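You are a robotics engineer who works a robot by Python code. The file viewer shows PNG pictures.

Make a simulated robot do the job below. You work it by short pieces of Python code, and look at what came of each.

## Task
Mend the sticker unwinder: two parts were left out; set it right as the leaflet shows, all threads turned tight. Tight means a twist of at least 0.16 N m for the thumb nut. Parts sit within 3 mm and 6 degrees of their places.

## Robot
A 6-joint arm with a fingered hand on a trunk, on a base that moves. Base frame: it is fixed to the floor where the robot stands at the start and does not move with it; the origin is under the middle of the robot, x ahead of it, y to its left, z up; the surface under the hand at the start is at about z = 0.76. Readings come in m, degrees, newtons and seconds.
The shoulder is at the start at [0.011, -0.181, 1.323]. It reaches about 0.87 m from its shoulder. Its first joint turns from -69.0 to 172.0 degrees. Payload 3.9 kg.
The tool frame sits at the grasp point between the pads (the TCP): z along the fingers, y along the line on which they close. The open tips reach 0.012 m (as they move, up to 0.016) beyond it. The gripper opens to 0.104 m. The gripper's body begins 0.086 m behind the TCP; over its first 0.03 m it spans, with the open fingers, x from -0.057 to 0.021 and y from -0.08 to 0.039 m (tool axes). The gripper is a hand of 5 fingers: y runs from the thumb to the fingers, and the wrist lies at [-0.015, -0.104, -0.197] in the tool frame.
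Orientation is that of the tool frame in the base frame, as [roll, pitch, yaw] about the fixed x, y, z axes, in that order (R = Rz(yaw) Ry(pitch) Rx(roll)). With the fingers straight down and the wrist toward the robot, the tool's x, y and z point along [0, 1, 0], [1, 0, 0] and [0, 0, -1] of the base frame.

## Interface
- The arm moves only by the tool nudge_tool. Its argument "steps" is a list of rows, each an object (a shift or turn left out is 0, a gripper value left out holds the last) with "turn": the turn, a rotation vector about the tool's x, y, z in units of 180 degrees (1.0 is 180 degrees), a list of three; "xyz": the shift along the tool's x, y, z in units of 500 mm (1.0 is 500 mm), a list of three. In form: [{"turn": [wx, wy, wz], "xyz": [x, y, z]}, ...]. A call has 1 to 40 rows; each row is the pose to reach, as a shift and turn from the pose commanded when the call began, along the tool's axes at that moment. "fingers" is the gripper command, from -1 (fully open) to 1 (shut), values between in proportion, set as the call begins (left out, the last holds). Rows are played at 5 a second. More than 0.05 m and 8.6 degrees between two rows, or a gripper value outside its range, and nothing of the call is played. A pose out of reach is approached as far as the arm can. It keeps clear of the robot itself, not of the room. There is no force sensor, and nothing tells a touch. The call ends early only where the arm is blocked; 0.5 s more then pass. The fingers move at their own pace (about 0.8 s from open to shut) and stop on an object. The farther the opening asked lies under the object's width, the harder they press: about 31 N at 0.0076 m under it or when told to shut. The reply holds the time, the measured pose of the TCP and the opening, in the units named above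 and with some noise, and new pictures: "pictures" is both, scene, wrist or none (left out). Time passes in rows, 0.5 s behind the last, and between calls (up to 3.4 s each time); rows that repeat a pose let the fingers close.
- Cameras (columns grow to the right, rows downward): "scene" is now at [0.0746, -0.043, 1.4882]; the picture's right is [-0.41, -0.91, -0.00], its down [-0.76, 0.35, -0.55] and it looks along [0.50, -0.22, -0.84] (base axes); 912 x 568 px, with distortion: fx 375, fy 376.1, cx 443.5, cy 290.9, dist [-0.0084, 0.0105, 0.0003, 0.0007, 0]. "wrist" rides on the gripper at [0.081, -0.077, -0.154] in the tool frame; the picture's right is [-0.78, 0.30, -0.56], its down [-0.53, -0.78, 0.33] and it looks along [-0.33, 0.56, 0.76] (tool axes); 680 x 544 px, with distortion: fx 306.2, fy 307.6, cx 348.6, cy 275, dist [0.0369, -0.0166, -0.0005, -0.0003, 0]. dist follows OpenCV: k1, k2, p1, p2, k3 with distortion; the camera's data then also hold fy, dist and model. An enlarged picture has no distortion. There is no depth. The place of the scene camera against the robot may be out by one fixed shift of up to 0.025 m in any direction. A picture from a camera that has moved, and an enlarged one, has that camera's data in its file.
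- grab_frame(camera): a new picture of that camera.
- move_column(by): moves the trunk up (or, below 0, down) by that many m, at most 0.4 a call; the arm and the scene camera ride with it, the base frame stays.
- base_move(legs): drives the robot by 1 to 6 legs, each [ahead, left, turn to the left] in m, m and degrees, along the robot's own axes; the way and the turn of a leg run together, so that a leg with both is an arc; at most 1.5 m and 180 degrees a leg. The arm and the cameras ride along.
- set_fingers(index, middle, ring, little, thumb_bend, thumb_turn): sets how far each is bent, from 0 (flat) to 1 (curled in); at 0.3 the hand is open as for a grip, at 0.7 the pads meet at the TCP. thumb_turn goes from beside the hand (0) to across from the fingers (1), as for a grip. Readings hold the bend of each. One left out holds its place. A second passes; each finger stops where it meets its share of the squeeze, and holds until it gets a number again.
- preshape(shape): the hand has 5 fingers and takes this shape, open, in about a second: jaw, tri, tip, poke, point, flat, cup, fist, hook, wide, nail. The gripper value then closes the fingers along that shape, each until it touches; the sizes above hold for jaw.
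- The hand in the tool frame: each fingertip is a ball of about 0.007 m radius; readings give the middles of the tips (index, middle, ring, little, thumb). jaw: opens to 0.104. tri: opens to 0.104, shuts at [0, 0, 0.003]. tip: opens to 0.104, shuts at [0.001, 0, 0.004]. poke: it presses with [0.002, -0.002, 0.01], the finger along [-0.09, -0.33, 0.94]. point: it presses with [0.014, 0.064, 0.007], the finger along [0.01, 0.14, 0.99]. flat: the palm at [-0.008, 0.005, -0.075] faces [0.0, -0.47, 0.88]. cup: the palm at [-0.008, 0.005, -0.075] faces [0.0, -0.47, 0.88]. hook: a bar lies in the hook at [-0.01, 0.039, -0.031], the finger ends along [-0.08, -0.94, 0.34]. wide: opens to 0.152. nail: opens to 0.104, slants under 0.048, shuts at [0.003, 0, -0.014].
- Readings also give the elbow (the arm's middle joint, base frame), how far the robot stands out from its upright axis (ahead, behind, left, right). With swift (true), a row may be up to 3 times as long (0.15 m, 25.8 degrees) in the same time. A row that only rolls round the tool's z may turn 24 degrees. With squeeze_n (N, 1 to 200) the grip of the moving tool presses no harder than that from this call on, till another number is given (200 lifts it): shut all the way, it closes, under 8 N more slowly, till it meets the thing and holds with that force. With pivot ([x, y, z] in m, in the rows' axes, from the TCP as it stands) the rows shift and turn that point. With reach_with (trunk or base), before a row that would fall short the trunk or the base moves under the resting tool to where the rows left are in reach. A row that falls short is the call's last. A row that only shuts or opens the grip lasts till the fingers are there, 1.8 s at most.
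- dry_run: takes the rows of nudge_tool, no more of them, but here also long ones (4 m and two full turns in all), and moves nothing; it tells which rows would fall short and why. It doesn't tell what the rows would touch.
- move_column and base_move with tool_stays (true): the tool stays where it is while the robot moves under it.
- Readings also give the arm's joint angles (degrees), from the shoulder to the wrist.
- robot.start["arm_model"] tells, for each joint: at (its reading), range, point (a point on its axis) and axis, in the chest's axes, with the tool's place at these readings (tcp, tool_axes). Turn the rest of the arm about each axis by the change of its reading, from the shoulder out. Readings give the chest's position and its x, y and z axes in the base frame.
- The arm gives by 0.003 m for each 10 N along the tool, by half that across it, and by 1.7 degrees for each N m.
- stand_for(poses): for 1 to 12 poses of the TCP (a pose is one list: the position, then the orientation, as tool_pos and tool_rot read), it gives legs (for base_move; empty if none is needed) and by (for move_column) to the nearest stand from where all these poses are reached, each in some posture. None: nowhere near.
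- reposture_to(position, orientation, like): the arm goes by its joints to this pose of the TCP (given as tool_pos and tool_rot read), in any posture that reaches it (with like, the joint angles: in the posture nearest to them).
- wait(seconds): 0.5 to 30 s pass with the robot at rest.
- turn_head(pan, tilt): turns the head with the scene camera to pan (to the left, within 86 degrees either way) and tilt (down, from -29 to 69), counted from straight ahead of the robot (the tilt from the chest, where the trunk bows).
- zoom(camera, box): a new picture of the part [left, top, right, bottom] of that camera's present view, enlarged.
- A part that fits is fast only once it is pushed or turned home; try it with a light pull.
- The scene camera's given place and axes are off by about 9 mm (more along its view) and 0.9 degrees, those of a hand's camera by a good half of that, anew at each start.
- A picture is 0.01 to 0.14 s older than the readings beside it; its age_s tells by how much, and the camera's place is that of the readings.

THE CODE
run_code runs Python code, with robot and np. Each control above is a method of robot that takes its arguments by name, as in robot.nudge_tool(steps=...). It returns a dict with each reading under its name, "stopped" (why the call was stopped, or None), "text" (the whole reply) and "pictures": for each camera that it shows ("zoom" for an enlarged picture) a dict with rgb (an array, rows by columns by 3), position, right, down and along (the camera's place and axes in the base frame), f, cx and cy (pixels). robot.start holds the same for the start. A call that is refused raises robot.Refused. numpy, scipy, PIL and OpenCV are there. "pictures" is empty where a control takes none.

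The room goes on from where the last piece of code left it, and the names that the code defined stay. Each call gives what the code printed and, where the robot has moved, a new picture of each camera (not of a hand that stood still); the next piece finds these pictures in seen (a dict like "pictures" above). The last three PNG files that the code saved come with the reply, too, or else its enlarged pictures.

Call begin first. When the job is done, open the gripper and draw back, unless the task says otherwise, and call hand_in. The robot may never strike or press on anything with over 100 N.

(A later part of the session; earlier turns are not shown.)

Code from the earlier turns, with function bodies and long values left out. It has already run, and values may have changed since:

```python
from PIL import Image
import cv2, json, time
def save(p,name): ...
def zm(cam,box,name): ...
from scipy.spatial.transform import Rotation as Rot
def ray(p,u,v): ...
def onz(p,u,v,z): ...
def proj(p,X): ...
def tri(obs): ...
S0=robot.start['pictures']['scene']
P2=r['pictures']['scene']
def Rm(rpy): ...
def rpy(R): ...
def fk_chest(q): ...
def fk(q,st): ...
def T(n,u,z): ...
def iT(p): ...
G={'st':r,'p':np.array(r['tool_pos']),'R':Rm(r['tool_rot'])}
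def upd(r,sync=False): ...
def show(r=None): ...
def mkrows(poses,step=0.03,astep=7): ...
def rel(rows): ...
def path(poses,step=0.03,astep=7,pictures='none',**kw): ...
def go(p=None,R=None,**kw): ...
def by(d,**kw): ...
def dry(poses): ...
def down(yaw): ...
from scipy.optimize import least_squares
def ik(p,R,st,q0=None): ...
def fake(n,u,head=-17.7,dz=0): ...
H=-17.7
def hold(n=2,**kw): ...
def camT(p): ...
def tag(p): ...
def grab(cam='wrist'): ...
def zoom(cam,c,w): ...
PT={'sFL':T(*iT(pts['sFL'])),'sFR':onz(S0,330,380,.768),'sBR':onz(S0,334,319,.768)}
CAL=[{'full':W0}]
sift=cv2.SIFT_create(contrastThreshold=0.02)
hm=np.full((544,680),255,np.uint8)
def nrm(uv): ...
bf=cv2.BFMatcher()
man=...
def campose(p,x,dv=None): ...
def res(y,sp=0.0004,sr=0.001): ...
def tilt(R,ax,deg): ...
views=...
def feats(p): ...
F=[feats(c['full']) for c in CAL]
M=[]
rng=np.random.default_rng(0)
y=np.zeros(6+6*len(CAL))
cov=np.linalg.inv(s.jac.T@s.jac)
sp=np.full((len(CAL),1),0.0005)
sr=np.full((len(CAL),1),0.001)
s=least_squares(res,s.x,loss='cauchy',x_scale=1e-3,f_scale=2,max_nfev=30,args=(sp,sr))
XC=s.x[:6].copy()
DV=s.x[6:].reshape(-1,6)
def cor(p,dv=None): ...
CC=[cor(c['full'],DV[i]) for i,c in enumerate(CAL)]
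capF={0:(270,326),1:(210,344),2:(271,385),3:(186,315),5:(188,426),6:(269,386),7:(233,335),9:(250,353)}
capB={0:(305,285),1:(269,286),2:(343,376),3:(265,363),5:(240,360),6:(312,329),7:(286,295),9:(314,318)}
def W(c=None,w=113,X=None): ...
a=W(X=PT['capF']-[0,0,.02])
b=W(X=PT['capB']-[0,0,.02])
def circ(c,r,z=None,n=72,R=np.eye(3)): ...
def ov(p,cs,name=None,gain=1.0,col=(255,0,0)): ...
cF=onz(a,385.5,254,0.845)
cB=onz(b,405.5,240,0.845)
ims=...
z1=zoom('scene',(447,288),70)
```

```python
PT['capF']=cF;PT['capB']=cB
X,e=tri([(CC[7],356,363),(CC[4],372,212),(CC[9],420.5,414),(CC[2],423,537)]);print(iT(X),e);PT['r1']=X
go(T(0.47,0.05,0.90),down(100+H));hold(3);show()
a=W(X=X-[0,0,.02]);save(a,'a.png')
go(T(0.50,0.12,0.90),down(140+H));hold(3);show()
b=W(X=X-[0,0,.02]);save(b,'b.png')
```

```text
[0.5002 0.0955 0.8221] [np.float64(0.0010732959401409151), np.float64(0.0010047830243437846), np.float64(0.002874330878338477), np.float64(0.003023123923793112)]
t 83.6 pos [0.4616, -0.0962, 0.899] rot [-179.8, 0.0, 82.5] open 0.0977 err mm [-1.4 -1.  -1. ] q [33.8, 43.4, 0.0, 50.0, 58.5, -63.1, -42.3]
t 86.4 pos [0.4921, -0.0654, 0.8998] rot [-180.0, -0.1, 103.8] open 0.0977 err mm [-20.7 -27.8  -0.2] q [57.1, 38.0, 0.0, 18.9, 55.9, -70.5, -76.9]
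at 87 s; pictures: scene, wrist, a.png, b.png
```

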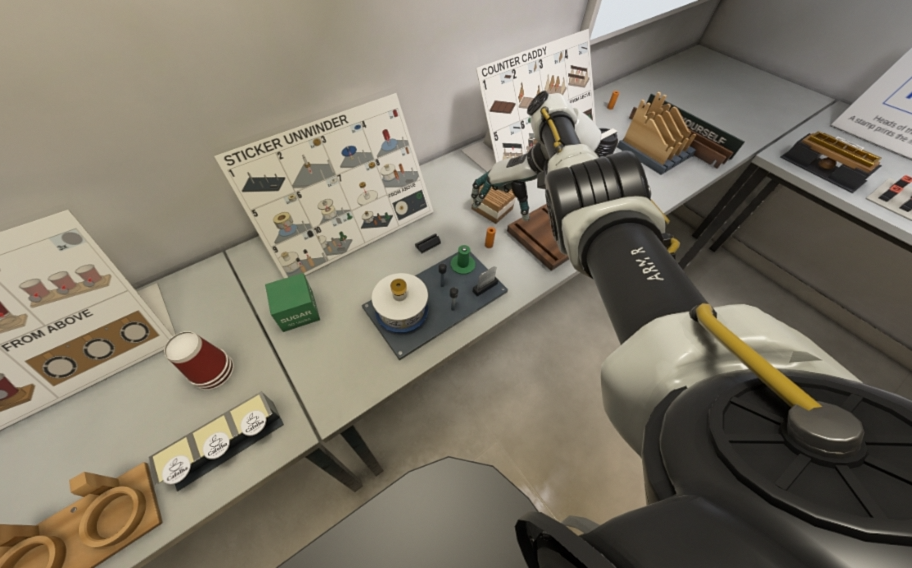

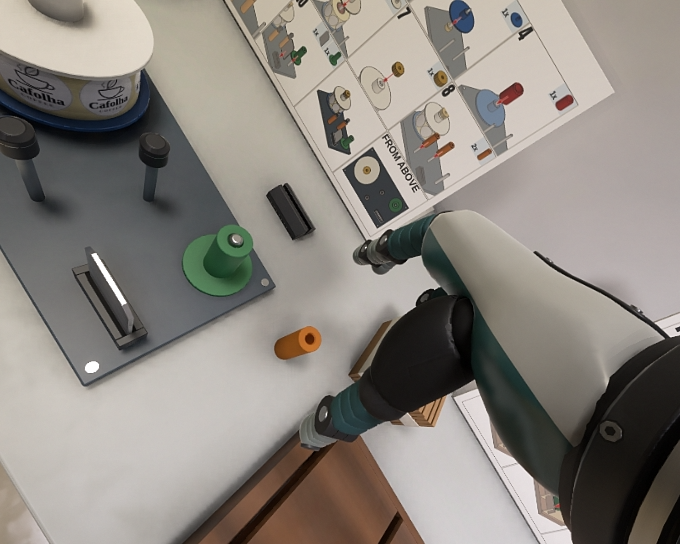

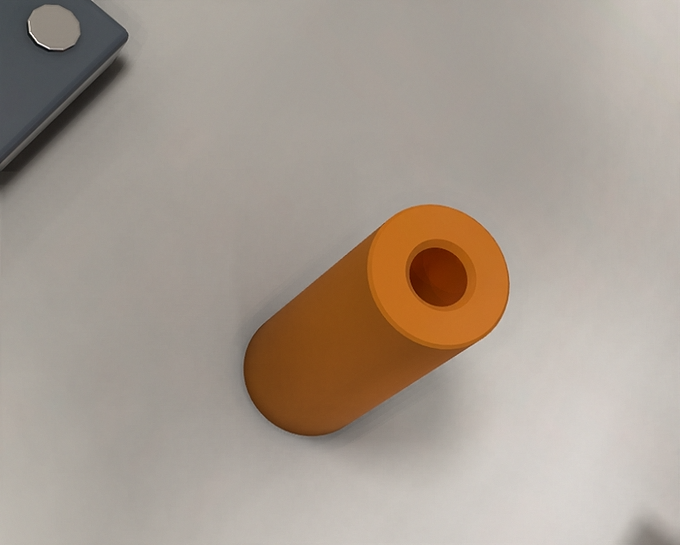

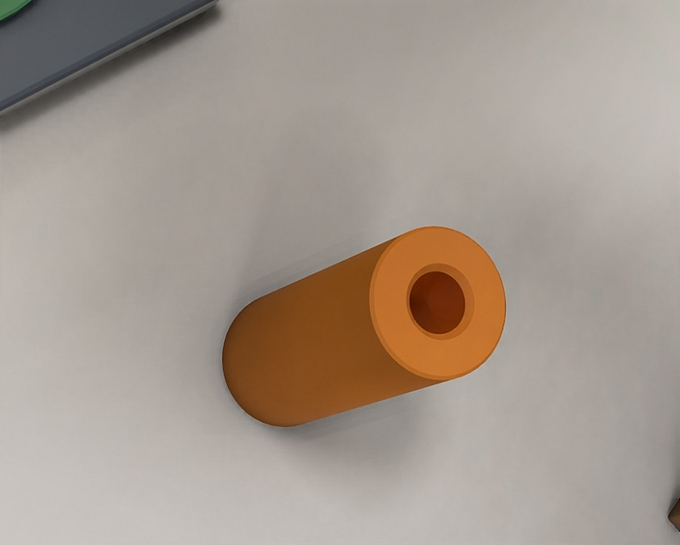

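```python
print(G['st']['text'][:300])
def sync():
    G['p']=np.array(G['st']['tool_pos']);G['R']=Rm(G['st']['tool_rot'])
sync()
class Short(Exception): pass
def path(poses,step=0.03,astep=6,pictures='none',tol=0.008,**kw):
    rows=mkrows(poses,step,astep)
    while rows:
        ch,rows=rows[:40],rows[40:]
        a=dict(kw);a['pictures']=pictures if not rows else 'none'
        r=robot.nudge_tool(steps=rel(ch),**a)
        G['p'],G['R']=ch[-1];G['st']=r
        head=r['text'].split('\nt:')[0] if not r['text'].startswith('t:') else ''
        if head: print('NOTE:',head)
        e=np.linalg.norm(np.array(r['tool_pos'])-G['p']);ea=np.degrees(Rot.from_matrix(Rm(r['tool_rot']).T@G['R']).magnitude())
        if r.get('stopped') or e>tol or ea>4:
            print('STOPPED/SHORT',r.get('stopped'),round(e,4),round(ea,1),r['text']);sync();raise Short()
    return r
def orange(p):
    im=p['rgb'].astype(float);return (im[...,0]-im[...,2])/(im[...,0]+im[...,2]+10)
def contour(p,thr=0.35):
    m=(cv2.GaussianBlur(orange(p),(0,0),0.8)>thr).astype(np.uint8)
    cs,_=cv2.findContours(m,cv2.RETR_EXTERNAL,cv2.CHAIN_APPROX_NONE);c=max(cs,key=cv2.contourArea)[:,0,:].astype(float)
    return c
from scipy.spatial import ConvexHull
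def hull_d(p,pts,uv):
    h=ConvexHull(proj(p,pts));return (uv@h.equations[:,:2].T+h.equations[:,2]).max(1)
def roller_pts(b,R=np.eye(3),r=0.01,h=0.054,ch=0.0005):
    ax=R[:,2];return np.vstack([circ(b+ax*zz,rr,R=R) for zz,rr in [(0,r-ch),(ch,r),(h-ch,r),(h,r-ch)]])
ca,cb=contour(a)[::4],contour(b)[::4]
def f(x): return np.r_[hull_d(a,roller_pts(x[:3],r=x[3],h=x[4]),ca)+.5,hull_d(b,roller_pts(x[:3],r=x[3],h=x[4]),cb)+.5]
o=least_squares(f,np.r_[PT['r1'][:2],.762,.01,.054],x_scale=1e-3,loss='soft_l1');print(iT(o.x[:3]),o.x[3:],np.std(o.fun))
for p,c in [(a,ca),(b,cb)]:
    o=least_squares(lambda x:hull_d(p,roller_pts(x[:3],r=.01,h=x[3]),c)+.5,np.r_[PT['r1'][:2],.762,.054],x_scale=1e-3,loss='soft_l1');print(iT(o.x[:3]),o.x[3:],np.std(o.fun))
go(T(0.42,0.20,0.98),down(100+H));show()
```

```text
t: 86.4
tool_pos: [0.4921, -0.0654, 0.8998]
tool_rot: [-180.0, -0.1, 103.8]
opening: 0.0977
shape: tri
bend: [0.32, 0.3, 0.95, 0.96, 0.34, 0.97]
fingertips: [[0.0078, 0.0558, 0.0038], [-0.0089, 0.0587, 0.0048], [-0.0249, -0.0076, -0.0558], [-0.0358, -0.0078, -0.0613], [-0.0006, -0.0604, 0.0016]]
joi
[0.4881 0.089  0.7968] [0.0095 0.0489] 1.2519245403569055
[0.4939 0.0875 0.7828] [0.0515] 0.4395509566062708
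[0.4949 0.0874 0.7822] [0.0515] 0.36872727748901624
t 91.0 pos [0.4577, 0.0663, 0.9806] rot [179.8, 0.1, 82.5] open 0.0977 err mm [-3.2  3.4  0.6] q [0.2, 55.7, 0.0, 109.0, 53.4, -63.6, 5.6]
at 91 s; pictures: scene, wrist
```

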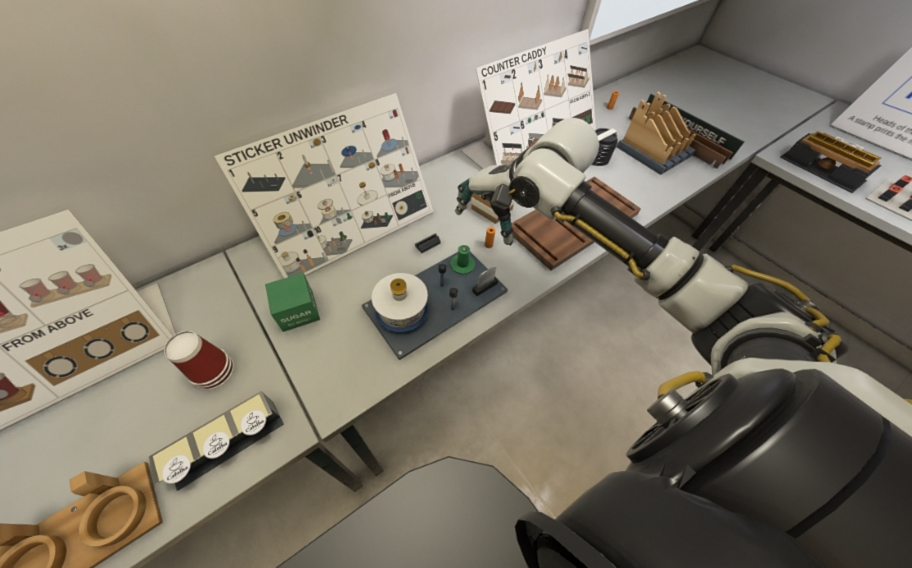

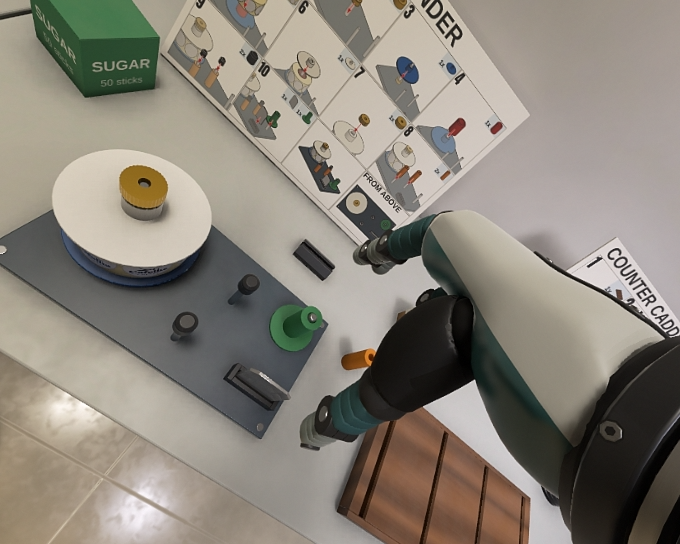

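```python
def goto(p,R,n=2,**kw):
    sync();go(p,R,**kw);hold(1)
    for i in range(n):
        e=np.linalg.norm(np.array(G['st']['tool_pos'])-p);ea=np.degrees(Rot.from_matrix(Rm(G['st']['tool_rot']).T@R).magnitude())
        if e<0.0003 and ea<0.15: break
        sync();path([(p,R),(p,R)])
    return G['st']
S1=grab('scene')
X,e=tri([(S1,613.5,93),(P2,374,242),(S0,665,194)]);print('r2 top',iT(X),e)
print(iT(onz(S1,610,108,.762)),iT(onz(S1,489,245,.762)))
for n,uv,zz in [('leg',(660,290),0),('leg2',(712,249),0),('legL',(378,472),0),('legL2',(357,487),0)]: print(n,iT(onz(S1,*uv,zz)))
for n,o in [('leafTR',[(S1,587,30),(S0,624,108),(P2,294,198)]),('leafTL',[(S1,476,66),(S0,433,119),(P2,93,298)]),('boardBL',[(S1,588,42),(S0,624,127),(P2,308,208)]),('sign',[(S1,659,94),(S0,710,214),(P2,412,238)])]:
    X2,e=tri(o);print(n,iT(X2),e)
PT['r2']=X
z=zoom('scene',(660,130),180);save(z,'a.png')
for yw in [70,90,110]:
    ps=[list(np.r_[X[:2],zz])+[180,0,yw+H] for zz in (0.80,0.95)]
    print(yw,robot.stand_for(poses=ps)['text'])
```

```text
r2 top [ 0.7708 -0.6835  0.8009] [np.float64(0.003525605667668542), np.float64(0.009400339360791083), np.float64(0.005977395673358808)]
[ 0.7462 -0.6584  0.762 ] [0.4938 0.1036 0.762 ]
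leg [ 0.2728 -0.8794  0.    ]
leg2 [ 0.2788 -1.3214  0.    ]
legL [0.3626 0.6333 0.    ]
legL2 [0.3634 0.7185 0.    ]
leafTR [ 0.8194 -0.5004  1.0213] [np.float64(0.004328675010112728), np.float64(0.00447833542081985), np.float64(0.008801698169624977)]
leafTL [ 0.8118 -0.079   1.0325] [np.float64(0.0011594632223577692), np.float64(0.005156631185977027), np.float64(0.006315405445001224)]
boardBL [ 0.819  -0.5236  0.9797] [np.float64(0.0005793784953515732), np.float64(0.010128461467642841), np.float64(0.009756793431645297)]
sign [ 0.6352 -0.7081  0.856 ] [np.float64(0.01275369187011331), np.float64(0.004123835467614481), np.float64(0.015052878585785637)]
70 legs: [[0.225, -0.825, 0.0]]
by: -0.3
90 legs: [[0.225, -0.9, 0.0]]
by: -0.3
110 legs: [[0.225, -0.9, 0.0]]
by: -0.3
at 94 s; pictures: scene, wrist, a.png
```

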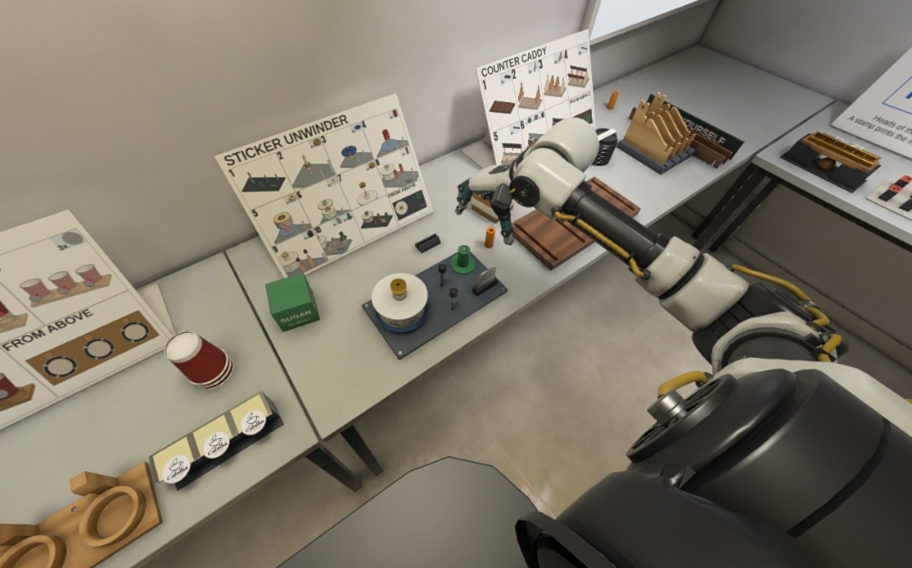

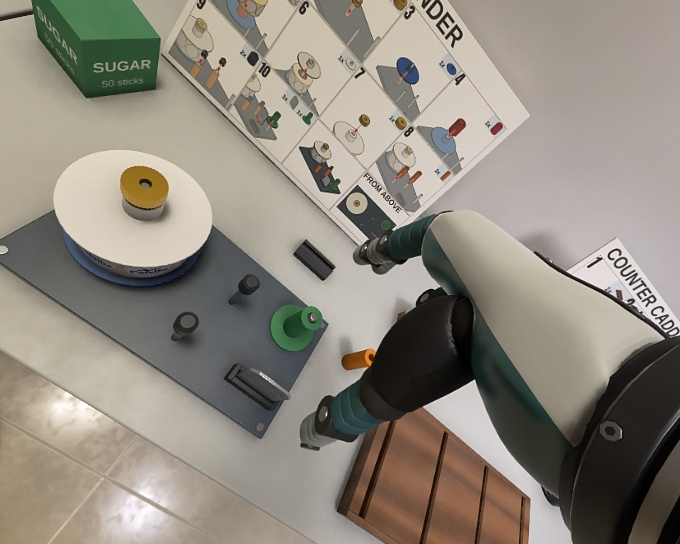

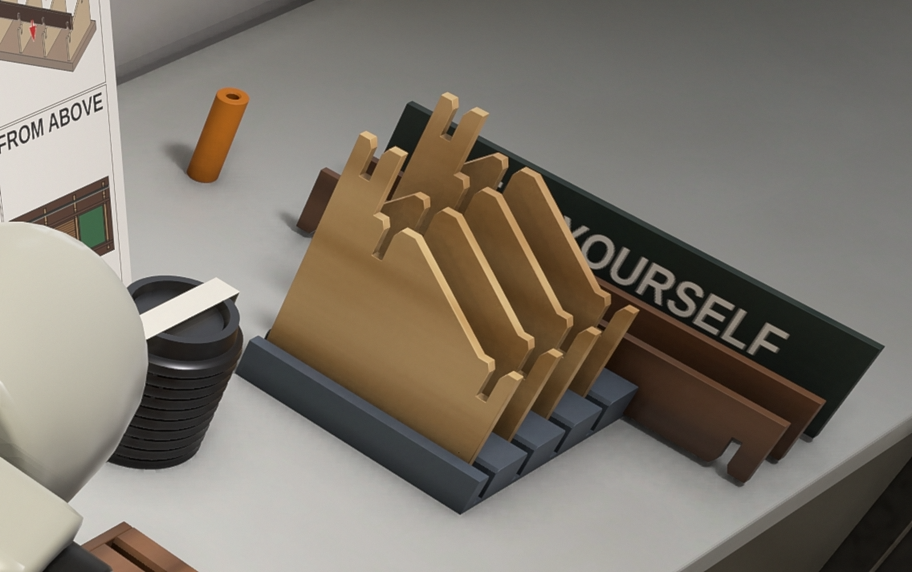

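```python
r2=T(0.765,-0.675,0.81)
for n0,u0,hd,dz in [(0.03,-0.42,0,-0.1),(0.03,-0.42,0,-0.2),(0.03,-0.45,30,-0.1),(0.03,-0.45,45,-0.1),(0.03,-0.45,60,-0.1),(0.03,-0.45,45,-0.2),(0.06,-0.48,45,-0.15),(0.06,-0.48,60,-0.15),(0.06,-0.48,45,0),(0.06,-0.48,60,0)]:
    sf=fake(n0,u0,H+hd,dz)
    for yw in [60,75,90]:
        q,e=ik(r2,down(yw+H),sf,q0=[30,30,0,60,30,-80,0]);P=fk(q,sf)[2]
        print((n0,u0,hd,dz),yw,np.round(q),round(e,3),'elb',np.round(iT(P[3]),2),'wr',np.round(iT(P[5]),2))
for zz in [0.2,0.25,0.3]:
    c=np.array(G['st']['robot x, y, heading'][:2])
    print(zz,[np.round(np.linalg.norm(onz(CC[3],*uv,zz)[:2]-c),3) for uv in [(140,180),(100,262),(40,295),(100,160),(60,205),(10,228)]])
```

```text
(0.03, -0.42, 0, -0.1) 60 [ 64.  -1.   0.   5. -34. -33.  54.] 0.163 elb [ 0.35 -0.59  1.1 ] wr [ 0.63 -0.64  1.  ]
(0.03, -0.42, 0, -0.1) 75 [ 64.  -0.   0.   8. -18. -31.  27.] 0.135 elb [ 0.35 -0.6   1.1 ] wr [ 0.63 -0.66  1.  ]
(0.03, -0.42, 0, -0.1) 90 [ 64.   2.   0.  11.   1. -32.  -2.] 0.142 elb [ 0.35 -0.61  1.11] wr [ 0.63 -0.68  1.  ]
(0.03, -0.42, 0, -0.2) 60 [ 74.  -2.   0.   6. -25. -50.  43.] 0.013 elb [ 0.36 -0.59  1.06] wr [ 0.66 -0.64  1.01]
(0.03, -0.42, 0, -0.2) 75 [ 69.  -0.   0.  20. -11. -53.  19.] 0.0 elb [ 0.36 -0.6   1.03] wr [ 0.66 -0.66  1.01]
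(0.03, -0.42, 0, -0.2) 90 [ 72.   2.   0.  17.   3. -51.  -3.] 0.0 elb [ 0.36 -0.62  1.05] wr [ 0.66 -0.69  1.01]
(0.03, -0.45, 30, -0.1) 60 [ 31.  28.   0.  60.  -3. -68.  51.] 0.0 elb [ 0.36 -0.65  0.99] wr [ 0.67 -0.64  1.01]
(0.03, -0.45, 30, -0.1) 75 [ 27.  32.   0.  64.   8. -63.  36.] 0.0 elb [ 0.35 -0.68  0.99] wr [ 0.66 -0.66  1.01]
(0.03, -0.45, 30, -0.1) 90 [ 25.  36.   0.  66.  21. -60.  19.] 0.0 elb [ 0.35 -0.7   0.99] wr [ 0.66 -0.69  1.01]
(0.03, -0.45, 45, -0.1) 60 [ -1.  54.   0.  77.  20. -68.  74.] 0.0 elb [ 0.37 -0.74  1.03] wr [ 0.67 -0.64  1.01]
(0.03, -0.45, 45, -0.1) 75 [ -9.  61.   0.  80.  28. -56.  65.] 0.0 elb [ 0.37 -0.77  1.06] wr [ 0.66 -0.66  1.01]
(0.03, -0.45, 45, -0.1) 90 [-15.  66.   0.  80.  39. -43.  52.] 0.0 elb [ 0.37 -0.79  1.09] wr [ 0.66 -0.69  1.01]
(0.03, -0.45, 60, -0.1) 60 [-46.  84.   0.  78.  50. -58. 106.] 0.273 elb [ 0.48 -0.7   1.18] wr [ 0.71 -0.59  1.  ]
(0.03, -0.45, 60, -0.1) 75 [-46.  86.   0.  73.  60. -48.  83.] 0.367 elb [ 0.48 -0.7   1.19] wr [ 0.72 -0.61  1.01]
(0.03, -0.45, 60, -0.1) 90 [-66.  97.   0.  52. 164. -25. -15.] 0.344 elb [ 0.5  -0.66  1.21] wr [ 0.73 -0.72  1.01]
(0.03, -0.45, 45, -0.2) 60 [-19.  83.   0.  91.  43. -67.  91.] 0.008 elb [ 0.41 -0.8   1.07] wr [ 0.67 -0.63  1.01]
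(0.03, -0.45, 45, -0.2) 75 [-19.  83.   0.  89.  47. -61.  75.] 0.102 elb [ 0.41 -0.79  1.08] wr [ 0.68 -0.65  1.01]
(0.03, -0.45, 45, -0.2) 90 [-19.  85.   0.  85.  59. -54.  53.] 0.17 elb [ 0.41 -0.79  1.09] wr [ 0.69 -0.67  1.02]
(0.06, -0.48, 45, -0.15) 60 [-10.  64.   0.  94.  27. -76.  86.] 0.0 elb [ 0.41 -0.81  1.03] wr [ 0.67 -0.64  1.01]
(0.06, -0.48, 45, -0.15) 75 [-29.  82.   0.  96.  36. -55.  90.] 0.029 elb [ 0.43 -0.83  1.12] wr [ 0.66 -0.66  1.01]
(0.06, -0.48, 45, -0.15) 90 [-29.  83.   0.  93.  42. -48.  72.] 0.115 elb [ 0.43 -0.83  1.12] wr [ 0.68 -0.67  1.01]
(0.06, -0.48, 60, -0.15) 60 [-34.  83.   0.  86.  48. -83. 103.] 0.453 elb [ 0.51 -0.73  1.13] wr [ 0.73 -0.55  0.98]
(0.06, -0.48, 60, -0.15) 75 [-33.  84.   0.  83.  53. -77.  85.] 0.559 elb [ 0.51 -0.72  1.13] wr [ 0.74 -0.56  0.99]
(0.06, -0.48, 60, -0.15) 90 [-59.  99.   0.  46. 157. -49.  -9.] 0.61 elb [ 0.54 -0.67  1.18] wr [ 0.8  -0.73  1.01]
(0.06, -0.48, 45, 0) 60 [  3.  40.   0.  67.   5. -60.  74.] 0.0 elb [ 0.38 -0.72  1.07] wr [ 0.67 -0.64  1.01]
(0.06, -0.48, 45, 0) 75 [ -2.  43.   0.  70.  12. -51.  62.] 0.0 elb [ 0.37 -0.75  1.08] wr [ 0.66 -0.66  1.01]
(0.06, -0.48, 45, 0) 90 [ -6.  47.   0.  71.  23. -42.  46.] 0.0 elb [ 0.37 -0.77  1.09] wr [ 0.66 -0.69  1.01]
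(0.06, -0.48, 60, 0) 60 [-35.  61.   0.  77.  21. -51. 108.] 0.0 elb [ 0.44 -0.77  1.18] wr [ 0.67 -0.64  1.01]
(0.06, -0.48, 60, 0) 75 [-43.  64.   0.  77.  18. -36. 105.] 0.0 elb [ 0.44 -0.78  1.2 ] wr [ 0.66 -0.66  1.01]
(0.06, -0.48, 60, 0) 90 [-47.  66.   0.  74.  12. -21. 101.] 0.0 elb [ 0.44 -0.78  1.21] wr [ 0.66 -0.69  1.01]
0.2 [np.float64(0.255), np.float64(0.275), np.float64(0.301), np.float64(0.183), np.float64(0.123), np.float64(0.143)]
0.25 [np.float64(0.251), np.float64(0.291), np.float64(0.317), np.float64(0.175), np.float64(0.145), np.float64(0.167)]
0.3 [np.float64(0.252), np.float64(0.308), np.float64(0.333), np.float64(0.174), np.float64(0.169), np.float64(0.192)]
at 94 s; pictures: none, as the robot has not moved
```

```python
goto(T(0.38,0.30,1.05),down(90+H));show()
def bpose():
    x,y,h=G['st']['robot x, y, heading'];return np.r_[iT(np.array([x,y,0]))[:2],h-H]
def drive(n,u,hd=None):
    x,y,h=G['st']['robot x, y, heading'];d=Rm([0,0,h]).T@(T(n,u,0)-np.array([x,y,0]))
    legs=[[float(d[0]),float(d[1]),0]]
    if hd is not None: legs.append([0,0,float(hd+H-h)])
    r=robot.base_move(legs=legs);G['st']=r;sync();print(r.get('stopped'),r['text'].split('t:')[0],bpose());return r
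print(bpose())
r=drive(-0.02,-0.42)
r=upd(robot.turn_head(pan=-20,tilt=45));save(r['pictures']['scene'],'a.png')
```

```text
t 99.6 pos [0.4526, 0.1697, 1.0474] rot [-179.5, 0.1, 72.2] open 0.0977 err mm [-0.6 -0.6 -2.6] q [3.6, 44.2, 0.0, 131.8, 35.8, -89.6, 27.2]
[-0.035   0.6323 -0.7   ]
None  [-0.013 -0.419 -0.3  ]
at 108 s; pictures: scene, wrist, a.png
```

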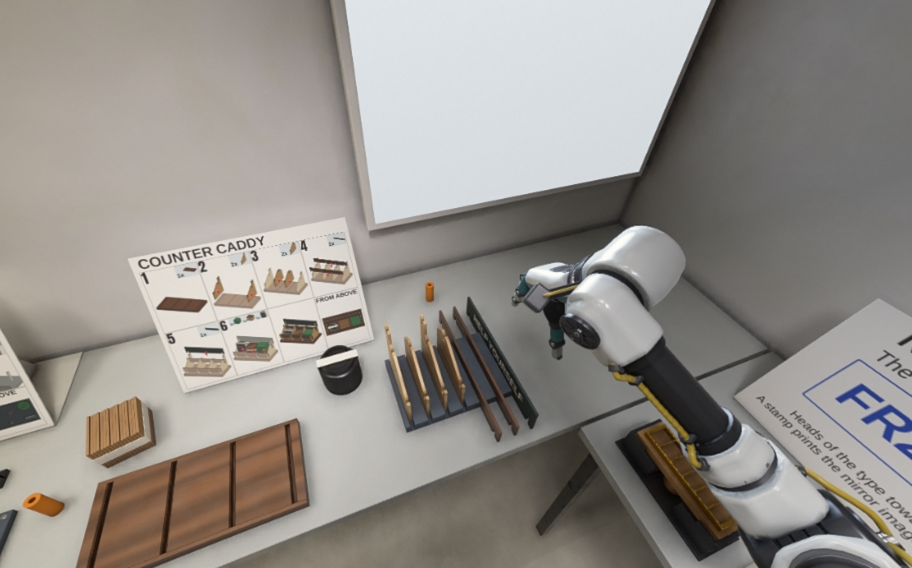

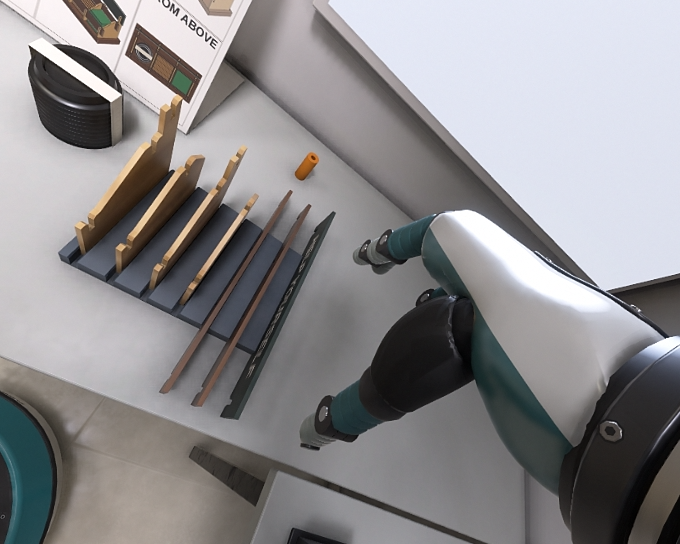

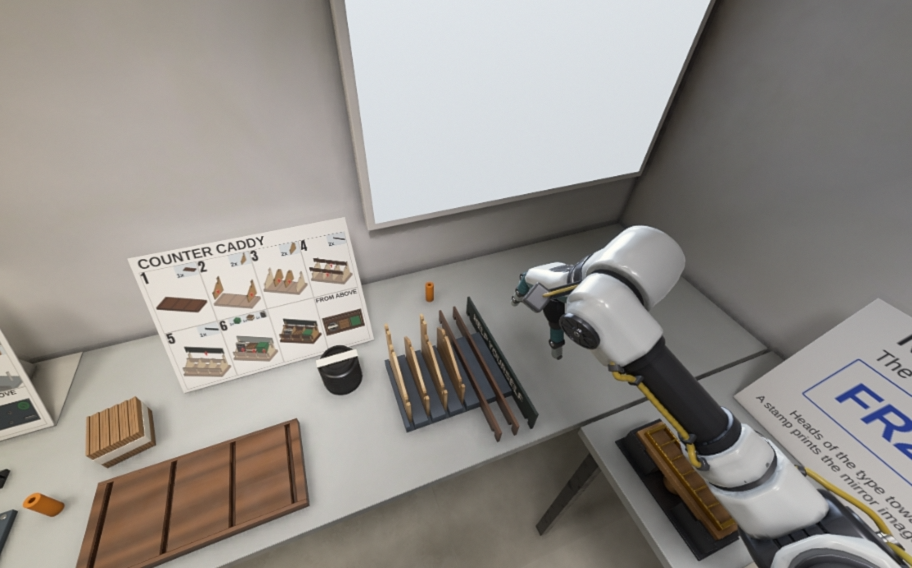

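```python
S2=grab('scene');W2=cor(grab())
for n,o in [('r2top',[(W2,313.5,157),(S2,429.5,285)]),('r2bot',[(W2,301,175),(S2,429.5,298)]),('panel1',[(W2,177,97),(S2,388,326)]),('panel3',[(W2,243,148),(S2,421,316)]),('signtop',[(W2,335,213),(S2,469,297)]),('rail',[(W2,291,191),(S2,441,312)]),('boardBL',[(W2,314,4),(S2,369,231)])]:
    X2,e=tri(o);print(n,iT(X2),np.round(e,4))
print(iT(onz(W2,301,175,.763)),iT(onz(W2,185,133,.763)),iT(onz(W2,300,112,.763)),iT(onz(W2,400,205,.763)))
PT['r2']=onz(W2,301,175,.763)
r=drive(0.045,-0.45,40)
r=upd(robot.turn_head(pan=-55,tilt=45));show()
```

```text
r2top [ 0.826  -0.6884  0.756 ] [0.0068 0.0068]
r2bot [ 0.8516 -0.6933  0.672 ] [0.0047 0.0047]
panel1 [ 0.6143 -0.5237  0.8791] [0.0049 0.0049]
panel3 [ 0.633  -0.6042  0.8598] [0.0049 0.0049]
signtop [ 0.7627 -0.786   0.7334] [0.007 0.007]
rail [ 0.7402 -0.6908  0.729 ] [0.0067 0.0067]
boardBL [ 0.9047 -0.554   0.9257] [0.0067 0.0067]
[ 0.766  -0.6898  0.763 ] [ 0.6794 -0.5145  0.763 ] [ 0.9057 -0.6209  0.763 ] [ 0.8946 -0.9154  0.763 ]
None  [ 0.0451 -0.451  39.5   ]
t 114.7 pos [0.4175, -0.5903, 1.0475] rot [-179.5, 0.1, 112.3] open 0.0977 err mm [-0.5 -0.2  0.2] q [3.6, 44.2, 0.0, 131.9, 35.8, -89.6, 27.2]
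at 115 s; pictures: scene, wrist
```

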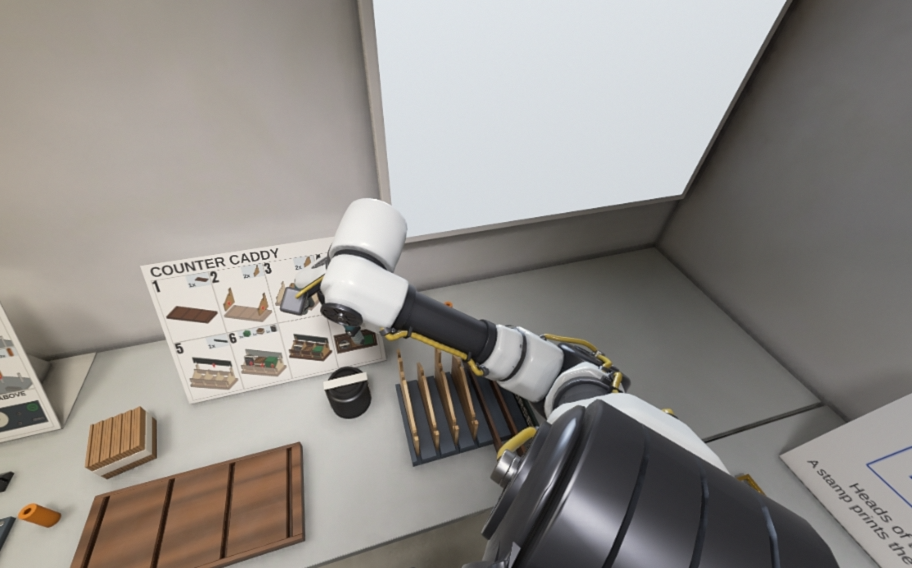

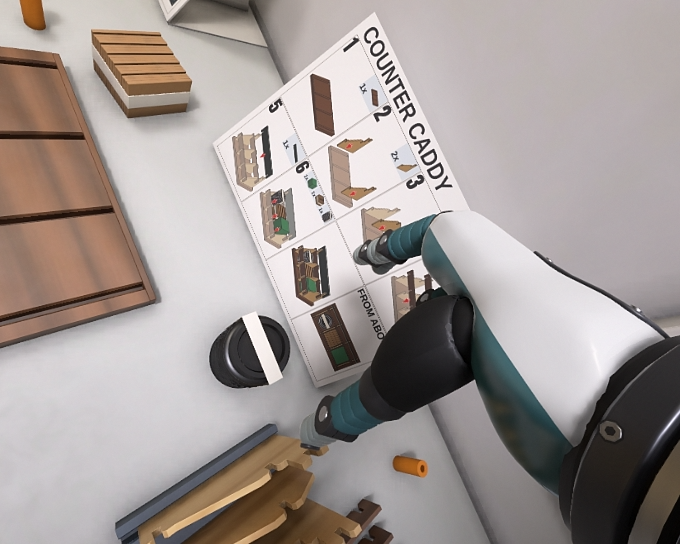

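```python
W3=cor(grab())
for n,o in [('r2top',[(W2,313.5,157),(W3,423,468)]),('r2bot',[(W2,301,175),(W3,399,462)]),('panel1',[(W2,177,97),(W3,327,448)]),('rail',[(W2,291,191),(W3,380,507)])]:
    X2,e=tri(o);print(n,iT(X2),np.round(e,4))
tg=[(T(0.62,-0.70,1.03),down(90+H)),(T(0.72,-0.70,0.95),down(90+H)),(T(0.766,-0.69,0.86),down(90+H)),(T(0.766,-0.69,0.80),down(90+H))]
print(dry(tg))
for v in tg:
    q,e=ik(v[0],v[1],G['st']);P=fk(q,G['st'])[2];print(np.round(q),round(e,3),np.round(iT(P[3]),3),np.round(iT(P[5]),3))
```

```text
r2top [ 0.7744 -0.6888  0.8104] [0.001 0.001]
r2bot [ 0.7787 -0.6909  0.7519] [0.0011 0.0011]
panel1 [ 0.5956 -0.5364  0.9087] [0.0016 0.0016]
rail [ 0.689  -0.6889  0.7968] [0.0008 0.0008]
would fall short: row 1, 2, 3, 4 (row 1: the arm can't take that pose from this posture; short by 0.238 m and 35.0 degrees; another posture of the arm reaches the last pose; with reach_with the robot looks for a place from which the rows are in reach)
fingertips at the last pose, as now bent (base frame): [[0.577, -0.901, 0.797], [0.574, -0.918, 0.797], [0.507, -0.913, 0.857], [0.502, -0.923, 0.862], [0.464, -0.873, 0.8]]
[-18.  76.   0. 117.  34. -99.  71.] 0.61 [ 0.378 -0.826  1.241] [ 0.573 -0.581  1.213]
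[-30.  83.   0.  94.  43. -46.  69.] 0.145 [ 0.383 -0.831  1.274] [ 0.637 -0.692  1.151]
[  1.  50.   0.  71.  31. -46.  35.] 0.0 [ 0.357 -0.757  1.113] [ 0.662 -0.705  1.057]
[  8.  43.   0.  57.  28. -39.  26.] 0.0 [ 0.361 -0.713  1.086] [ 0.662 -0.705  0.997]
at 117 s; pictures: scene, wrist
```

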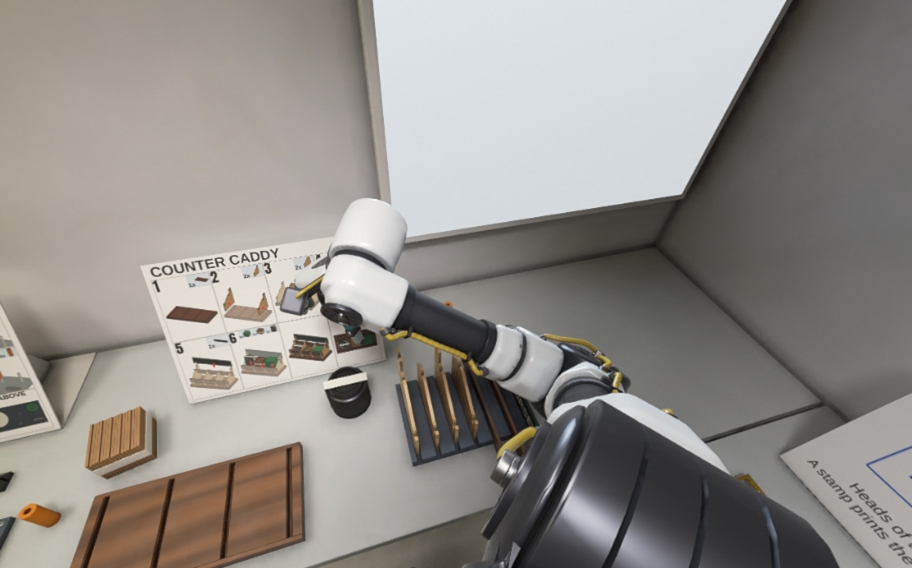

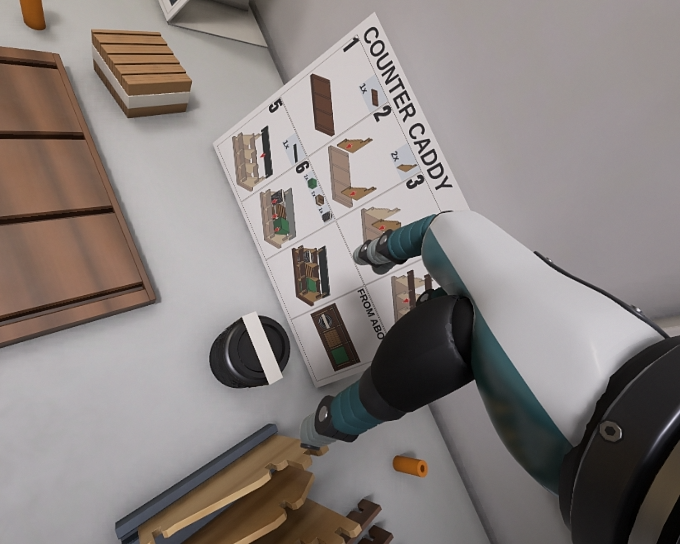

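```python
tg=[(T(0.62,-0.56,0.99),down(90+H)),(T(0.68,-0.66,0.97),down(90+H)),(T(0.73,-0.69,0.92),down(90+H)),(T(0.772,-0.69,0.86),down(90+H)),(T(0.772,-0.69,0.795),down(90+H))]
for n0,u0,hd in [(0.045,-0.45,39.5),(0.045,-0.45,30),(0.06,-0.49,30),(0.06,-0.49,25),(0.06,-0.49,34)]:
    sf=fake(n0,u0,H+hd);print(n0,u0,hd);q=np.array(G['st']['joint angles'])
    for v in tg:
        q,e=ik(v[0],v[1],sf,q);P=fk(q,sf)[2];print('  ',np.round(q),round(e,3),np.round(iT(P[3]),3),np.round(iT(P[5]),3))
```

```text
0.045 -0.45 39.5
   [-26.  74.   0. 125.  25. -71.  85.] 0.015 [ 0.36 -0.84  1.23] [ 0.516 -0.572  1.187]
   [-27.  80.   0. 107.  35. -62.  76.] 0.202 [ 0.375 -0.837  1.26 ] [ 0.596 -0.633  1.169]
   [-21.  69.   0.  91.  35. -45.  60.] 0.0 [ 0.352 -0.834  1.203] [ 0.626 -0.705  1.117]
   [  4.  49.   0.  69.  31. -47.  32.] 0.0 [ 0.361 -0.749  1.108] [ 0.668 -0.705  1.057]
   [ 12.  41.   0.  52.  28. -38.  23.] 0.0 [ 0.368 -0.701  1.085] [ 0.668 -0.705  0.992]
0.045 -0.45 30
   [  7.  27.   0. 116.   8. -91.  37.] 0.0 [ 0.276 -0.705  1.036] [ 0.516 -0.575  1.187]
   [  0.  50.   0. 104.  27. -71.  43.] 0.0 [ 0.298 -0.809  1.112] [ 0.576 -0.675  1.167]
   [ 10.  43.   0.  84.  26. -62.  29.] 0.0 [ 0.319 -0.764  1.091] [ 0.626 -0.705  1.117]
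   [ 24.  34.   0.  59.  21. -51.  17.] 0.0 [ 0.356 -0.698  1.086] [ 0.668 -0.705  1.057]
   [ 30.  30.   0.  39.  21. -38.  10.] 0.0 [ 0.374 -0.662  1.091] [ 0.668 -0.705  0.992]
0.06 -0.49 30
   [ 10.  15.   0. 116.  -3. -95.  31.] 0.0 [ 0.278 -0.678  1.015] [ 0.516 -0.575  1.187]
   [  4.  41.   0. 107.  19. -78.  41.] 0.0 [ 0.308 -0.81   1.077] [ 0.576 -0.675  1.167]
   [ 10.  38.   0.  89.  20. -67.  32.] 0.0 [ 0.326 -0.784  1.073] [ 0.626 -0.705  1.117]
   [ 21.  31.   0.  66.  16. -55.  22.] 0.0 [ 0.356 -0.727  1.07 ] [ 0.668 -0.705  1.057]
   [ 25.  27.   0.  49.  14. -42.  18.] 0.0 [ 0.365 -0.697  1.069] [ 0.668 -0.705  0.992]
0.06 -0.49 25
   [ 16.   6.   0. 112.  -9. -93.  22.] 0.0 [ 0.266 -0.636  1.014] [ 0.516 -0.575  1.187]
   [ 13.  29.   0. 102.  13. -82.  29.] 0.0 [ 0.299 -0.759  1.049] [ 0.576 -0.675  1.167]
   [ 19.  29.   0.  84.  14. -69.  23.] 0.0 [ 0.322 -0.748  1.059] [ 0.626 -0.705  1.117]
   [ 28.  24.   0.  60.  12. -55.  16.] 0.0 [ 0.356 -0.704  1.072] [ 0.668 -0.705  1.057]
   [ 33.  21.   0.  41.  10. -40.  13.] 0.0 [ 0.37  -0.68   1.081] [ 0.668 -0.705  0.992]
0.06 -0.49 34
   [  5.  24.   0. 120.   2. -95.  39.] 0.0 [ 0.292 -0.719  1.026] [ 0.516 -0.575  1.187]
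   [ -7.  55.   0. 110.  25. -72.  54.] 0.0 [ 0.324 -0.858  1.13 ] [ 0.576 -0.675  1.167]
   [  2.  47.   0.  92.  24. -63.  40.] 0.0 [ 0.334 -0.816  1.098] [ 0.626 -0.705  1.117]
   [ 14.  37.   0.  70.  19. -54.  28.] 0.0 [ 0.358 -0.748  1.074] [ 0.668 -0.705  1.057]
   [ 19.  31.   0.  54.  16. -43.  23.] 0.0 [ 0.364 -0.714  1.066] [ 0.668 -0.705  0.992]
at 117 s; pictures: none, as the robot has not moved
```

```python
r=drive(0.055,-0.48,28)
print(iT(G['p']))
print(dry(tg))
r=hold(4,fingers=0.1);print(r['opening'],r['fingertips'])
```

```text
None  [ 0.0558 -0.4791 28.5   ]
[ 0.5806 -0.5683  1.0466]
every row is in reach
fingertips at the last pose, as now bent (base frame): [[0.581, -0.902, 0.793], [0.579, -0.919, 0.793], [0.511, -0.915, 0.853], [0.506, -0.925, 0.858], [0.468, -0.875, 0.796]]
0.0457 [[0.008, 0.0307, 0.0041], [-0.0094, 0.031, 0.0038], [-0.0246, -0.0074, -0.0553], [-0.0371, -0.0078, -0.0619], [-0.0006, -0.032, 0.003]]
at 123 s; pictures: scene, wrist
```

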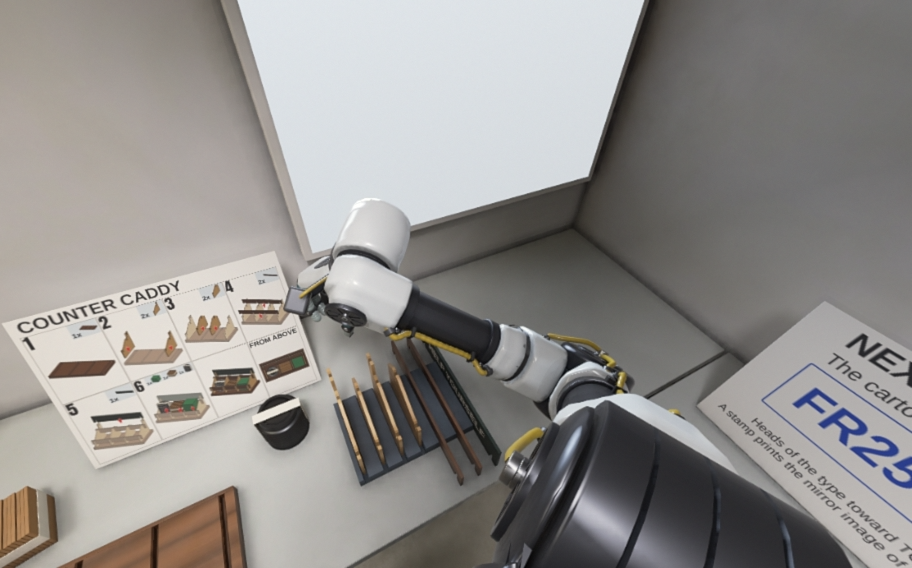

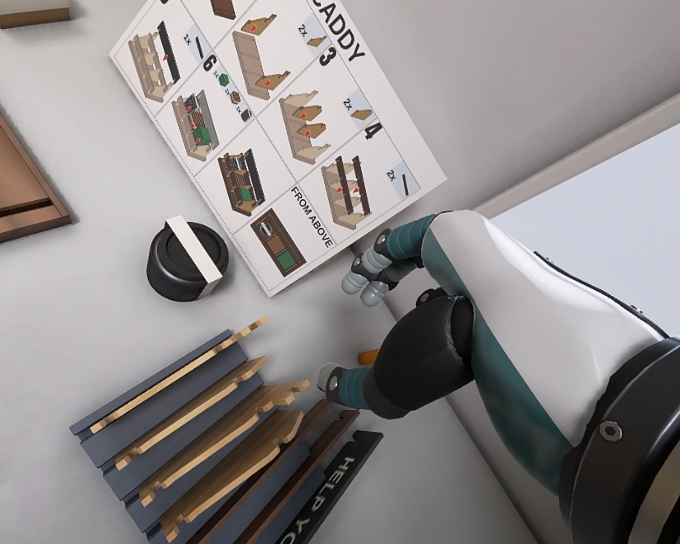

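```python
sync();path([(T(0.63,-0.62,1.0),down(90+H)),(T(0.68,-0.68,0.97),down(90+H))],step=0.02);hold(2);show()
A1=W(X=T(0.772,-0.69,0.79));save(A1,'a.png')
goto(T(0.74,-0.69,0.90),down(90+H),step=0.02);show()
A2=W(X=T(0.772,-0.69,0.79));save(A2,'b.png')
```

```text
t 126.4 pos [0.4418, -0.8533, 0.9706] rot [-179.8, -0.2, 72.2] open 0.0459 err mm [0.6 1.2 0.6] q [2.8, 45.7, 0.0, 106.4, 23.6, -75.4, 40.7]
t 129.9 pos [0.4952, -0.8823, 0.9004] rot [180.0, 0.0, 72.3] open 0.0459 err mm [-0.1 -0.   0.4] q [14.7, 34.9, 0.0, 81.7, 18.1, -63.8, 26.4]
at 130 s; pictures: scene, wrist, a.png, b.png
```

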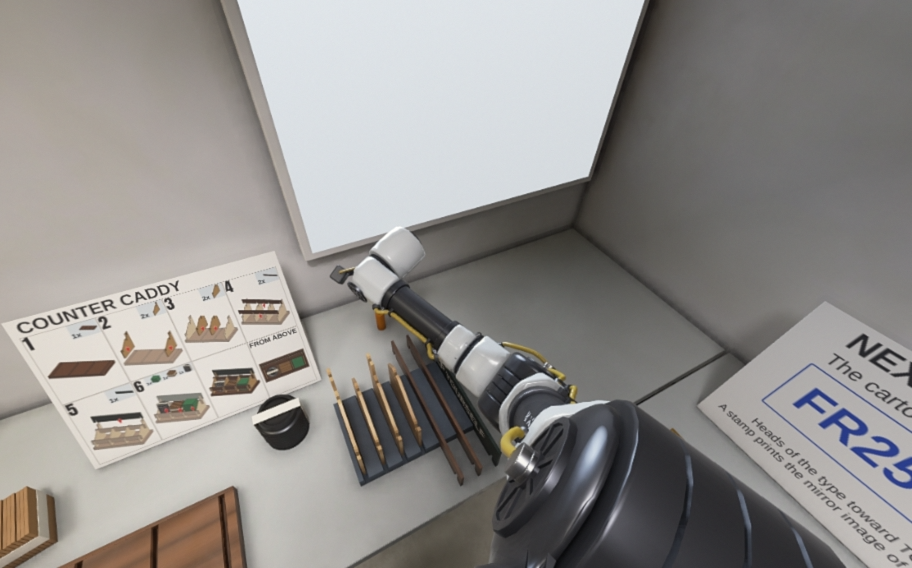

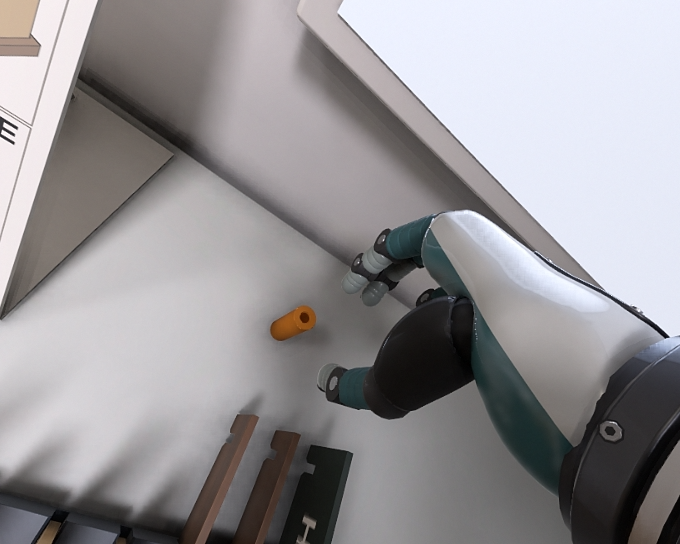

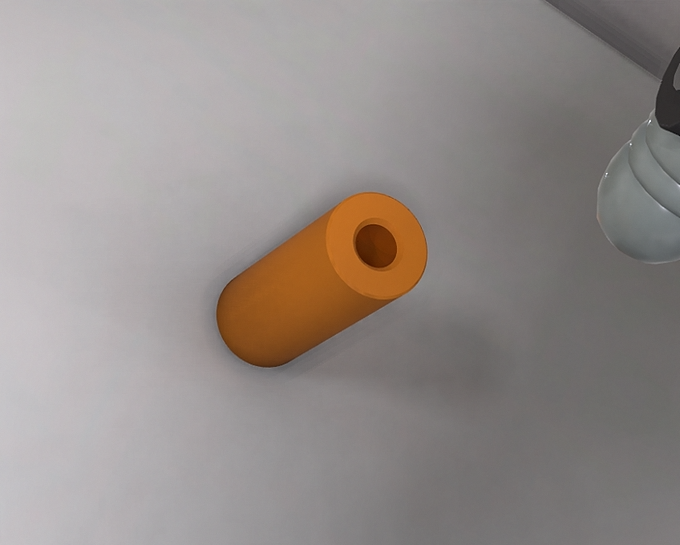

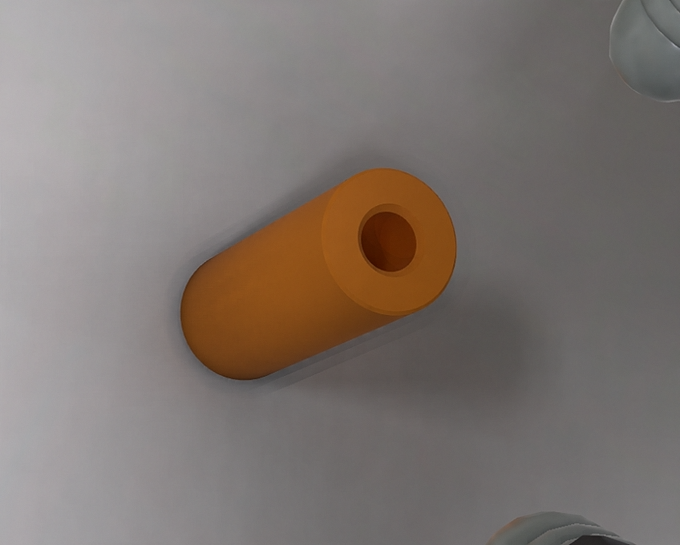

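```python
from scipy.ndimage import map_coordinates, gaussian_filter, gaussian_filter1d
def contour2(p,stepn=4):
    c=contour(p);cs=gaussian_filter1d(c,4,axis=0,mode='wrap');t=np.roll(cs,-2,0)-np.roll(cs,2,0);t/=np.linalg.norm(t,axis=1)[:,None]+1e-9
    n=np.c_[t[:,1],-t[:,0]];
    if np.mean(np.sum(n*(cs-cs.mean(0)),1))<0:n=-n
    B=gaussian_filter(p['rgb'][...,2].astype(float),0.8);s=np.arange(-4,5,0.1);out=[]
    for c0,n0 in zip(cs[::stepn],n[::stepn]):
        pr=map_coordinates(B,[(c0[1]+s*n0[1]),(c0[0]+s*n0[0])],order=1,mode='nearest');g=gaussian_filter1d(pr,6,order=1)
        out.append(c0+n0*s[np.argmax(g)])
    return np.array(out)
cs=[(p,contour2(p)) for p in (A1,A2)]
def f(x): return np.concatenate([hull_d(p,roller_pts(x[:3],r=x[3],h=x[4]),c) for p,c in cs])
o=least_squares(f,np.r_[T(0.772,-0.69,.762),.0105,.054],x_scale=1e-3,loss='soft_l1');print(iT(o.x[:3]),o.x[3:],np.std(o.fun))
for p in (A1,A2,a,b):
    c=contour2(p)
    for rr in (0.0105,0.011):
        o=least_squares(lambda x:hull_d(p,roller_pts(x[:3],r=rr,h=x[3]),c),np.r_[onz(p,*c.mean(0),.79)[:2],.762,.054],x_scale=1e-3,loss='soft_l1');print(rr,iT(o.x[:3]),o.x[3:],np.std(o.fun))
```

```text
[ 0.7755 -0.6912  0.7451] [0.0114 0.0582] 0.6252262001386492
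0.0105 [ 0.763  -0.6845  0.7726] [0.0539] 0.19228933202565757
0.011 [ 0.7708 -0.6887  0.7559] [0.0564] 0.19228933202857396
0.0105 [ 0.7659 -0.684   0.7704] [0.0536] 0.26674527079064175
0.011 [ 0.771  -0.6878  0.757 ] [0.0561] 0.26674527078461474
0.0105 [0.4992 0.0862 0.7708] [0.0537] 0.3551786474200814
0.011 [0.5051 0.0848 0.7574] [0.0562] 0.3551786475851675
0.0105 [0.5001 0.0862 0.7704] [0.0537] 0.24399005219517528
0.011 [0.506  0.0849 0.757 ] [0.0562] 0.24399005219889128
at 130 s; pictures: none, as the robot has not moved
```

```python
v=(T(0.755,-0.75,0.90),down(105+H));print(dry([v]))
goto(*v,step=0.02);show()
A3=W(X=T(0.771,-0.688,0.785));save(A3,'a.png')
def fit_roller(ps,x0,r=None,h=None):
    cs=[(p,contour2(p)) for p in ps]
    def f(x):
        rr=r or x[3];hh=h or x[4]
        return np.concatenate([hull_d(p,roller_pts(x[:3],r=rr,h=hh),c) for p,c in cs])
    o=least_squares(f,np.r_[x0,.011,.056],x_scale=1e-3,loss='soft_l1');print(iT(o.x[:3]),o.x[3:],np.std(o.fun));return o.x
x=fit_roller([A2,A3],T(0.771,-0.688,.757))
x=fit_roller([A1,A2,A3],T(0.771,-0.688,.757))
x=fit_roller([A3],T(0.771,-0.688,.757),r=0.011)
```

```text
every row is in reach
fingertips at the last pose, as now bent (base frame): [[0.523, -0.936, 0.896], [0.523, -0.953, 0.896], [0.484, -0.967, 0.955], [0.482, -0.979, 0.962], [0.46, -0.941, 0.897]]
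t 133.4 pos [0.4918, -0.9432, 0.8989] rot [-179.7, -0.2, 87.4] open 0.0459 err mm [ 0.4  0.8 -1.1] q [15.4, 45.1, 0.0, 72.9, 42.1, -56.1, 1.8]
[ 0.7708 -0.6877  0.755 ] [0.011  0.0573] 2.692210742230002
[ 0.7704 -0.6878  0.7571] [0.0111 0.0557] 2.717503403614074
[ 0.7695 -0.6877  0.7573] [0.011 0.056] 0.7884447338353304
at 133 s; pictures: scene, wrist, a.png
```

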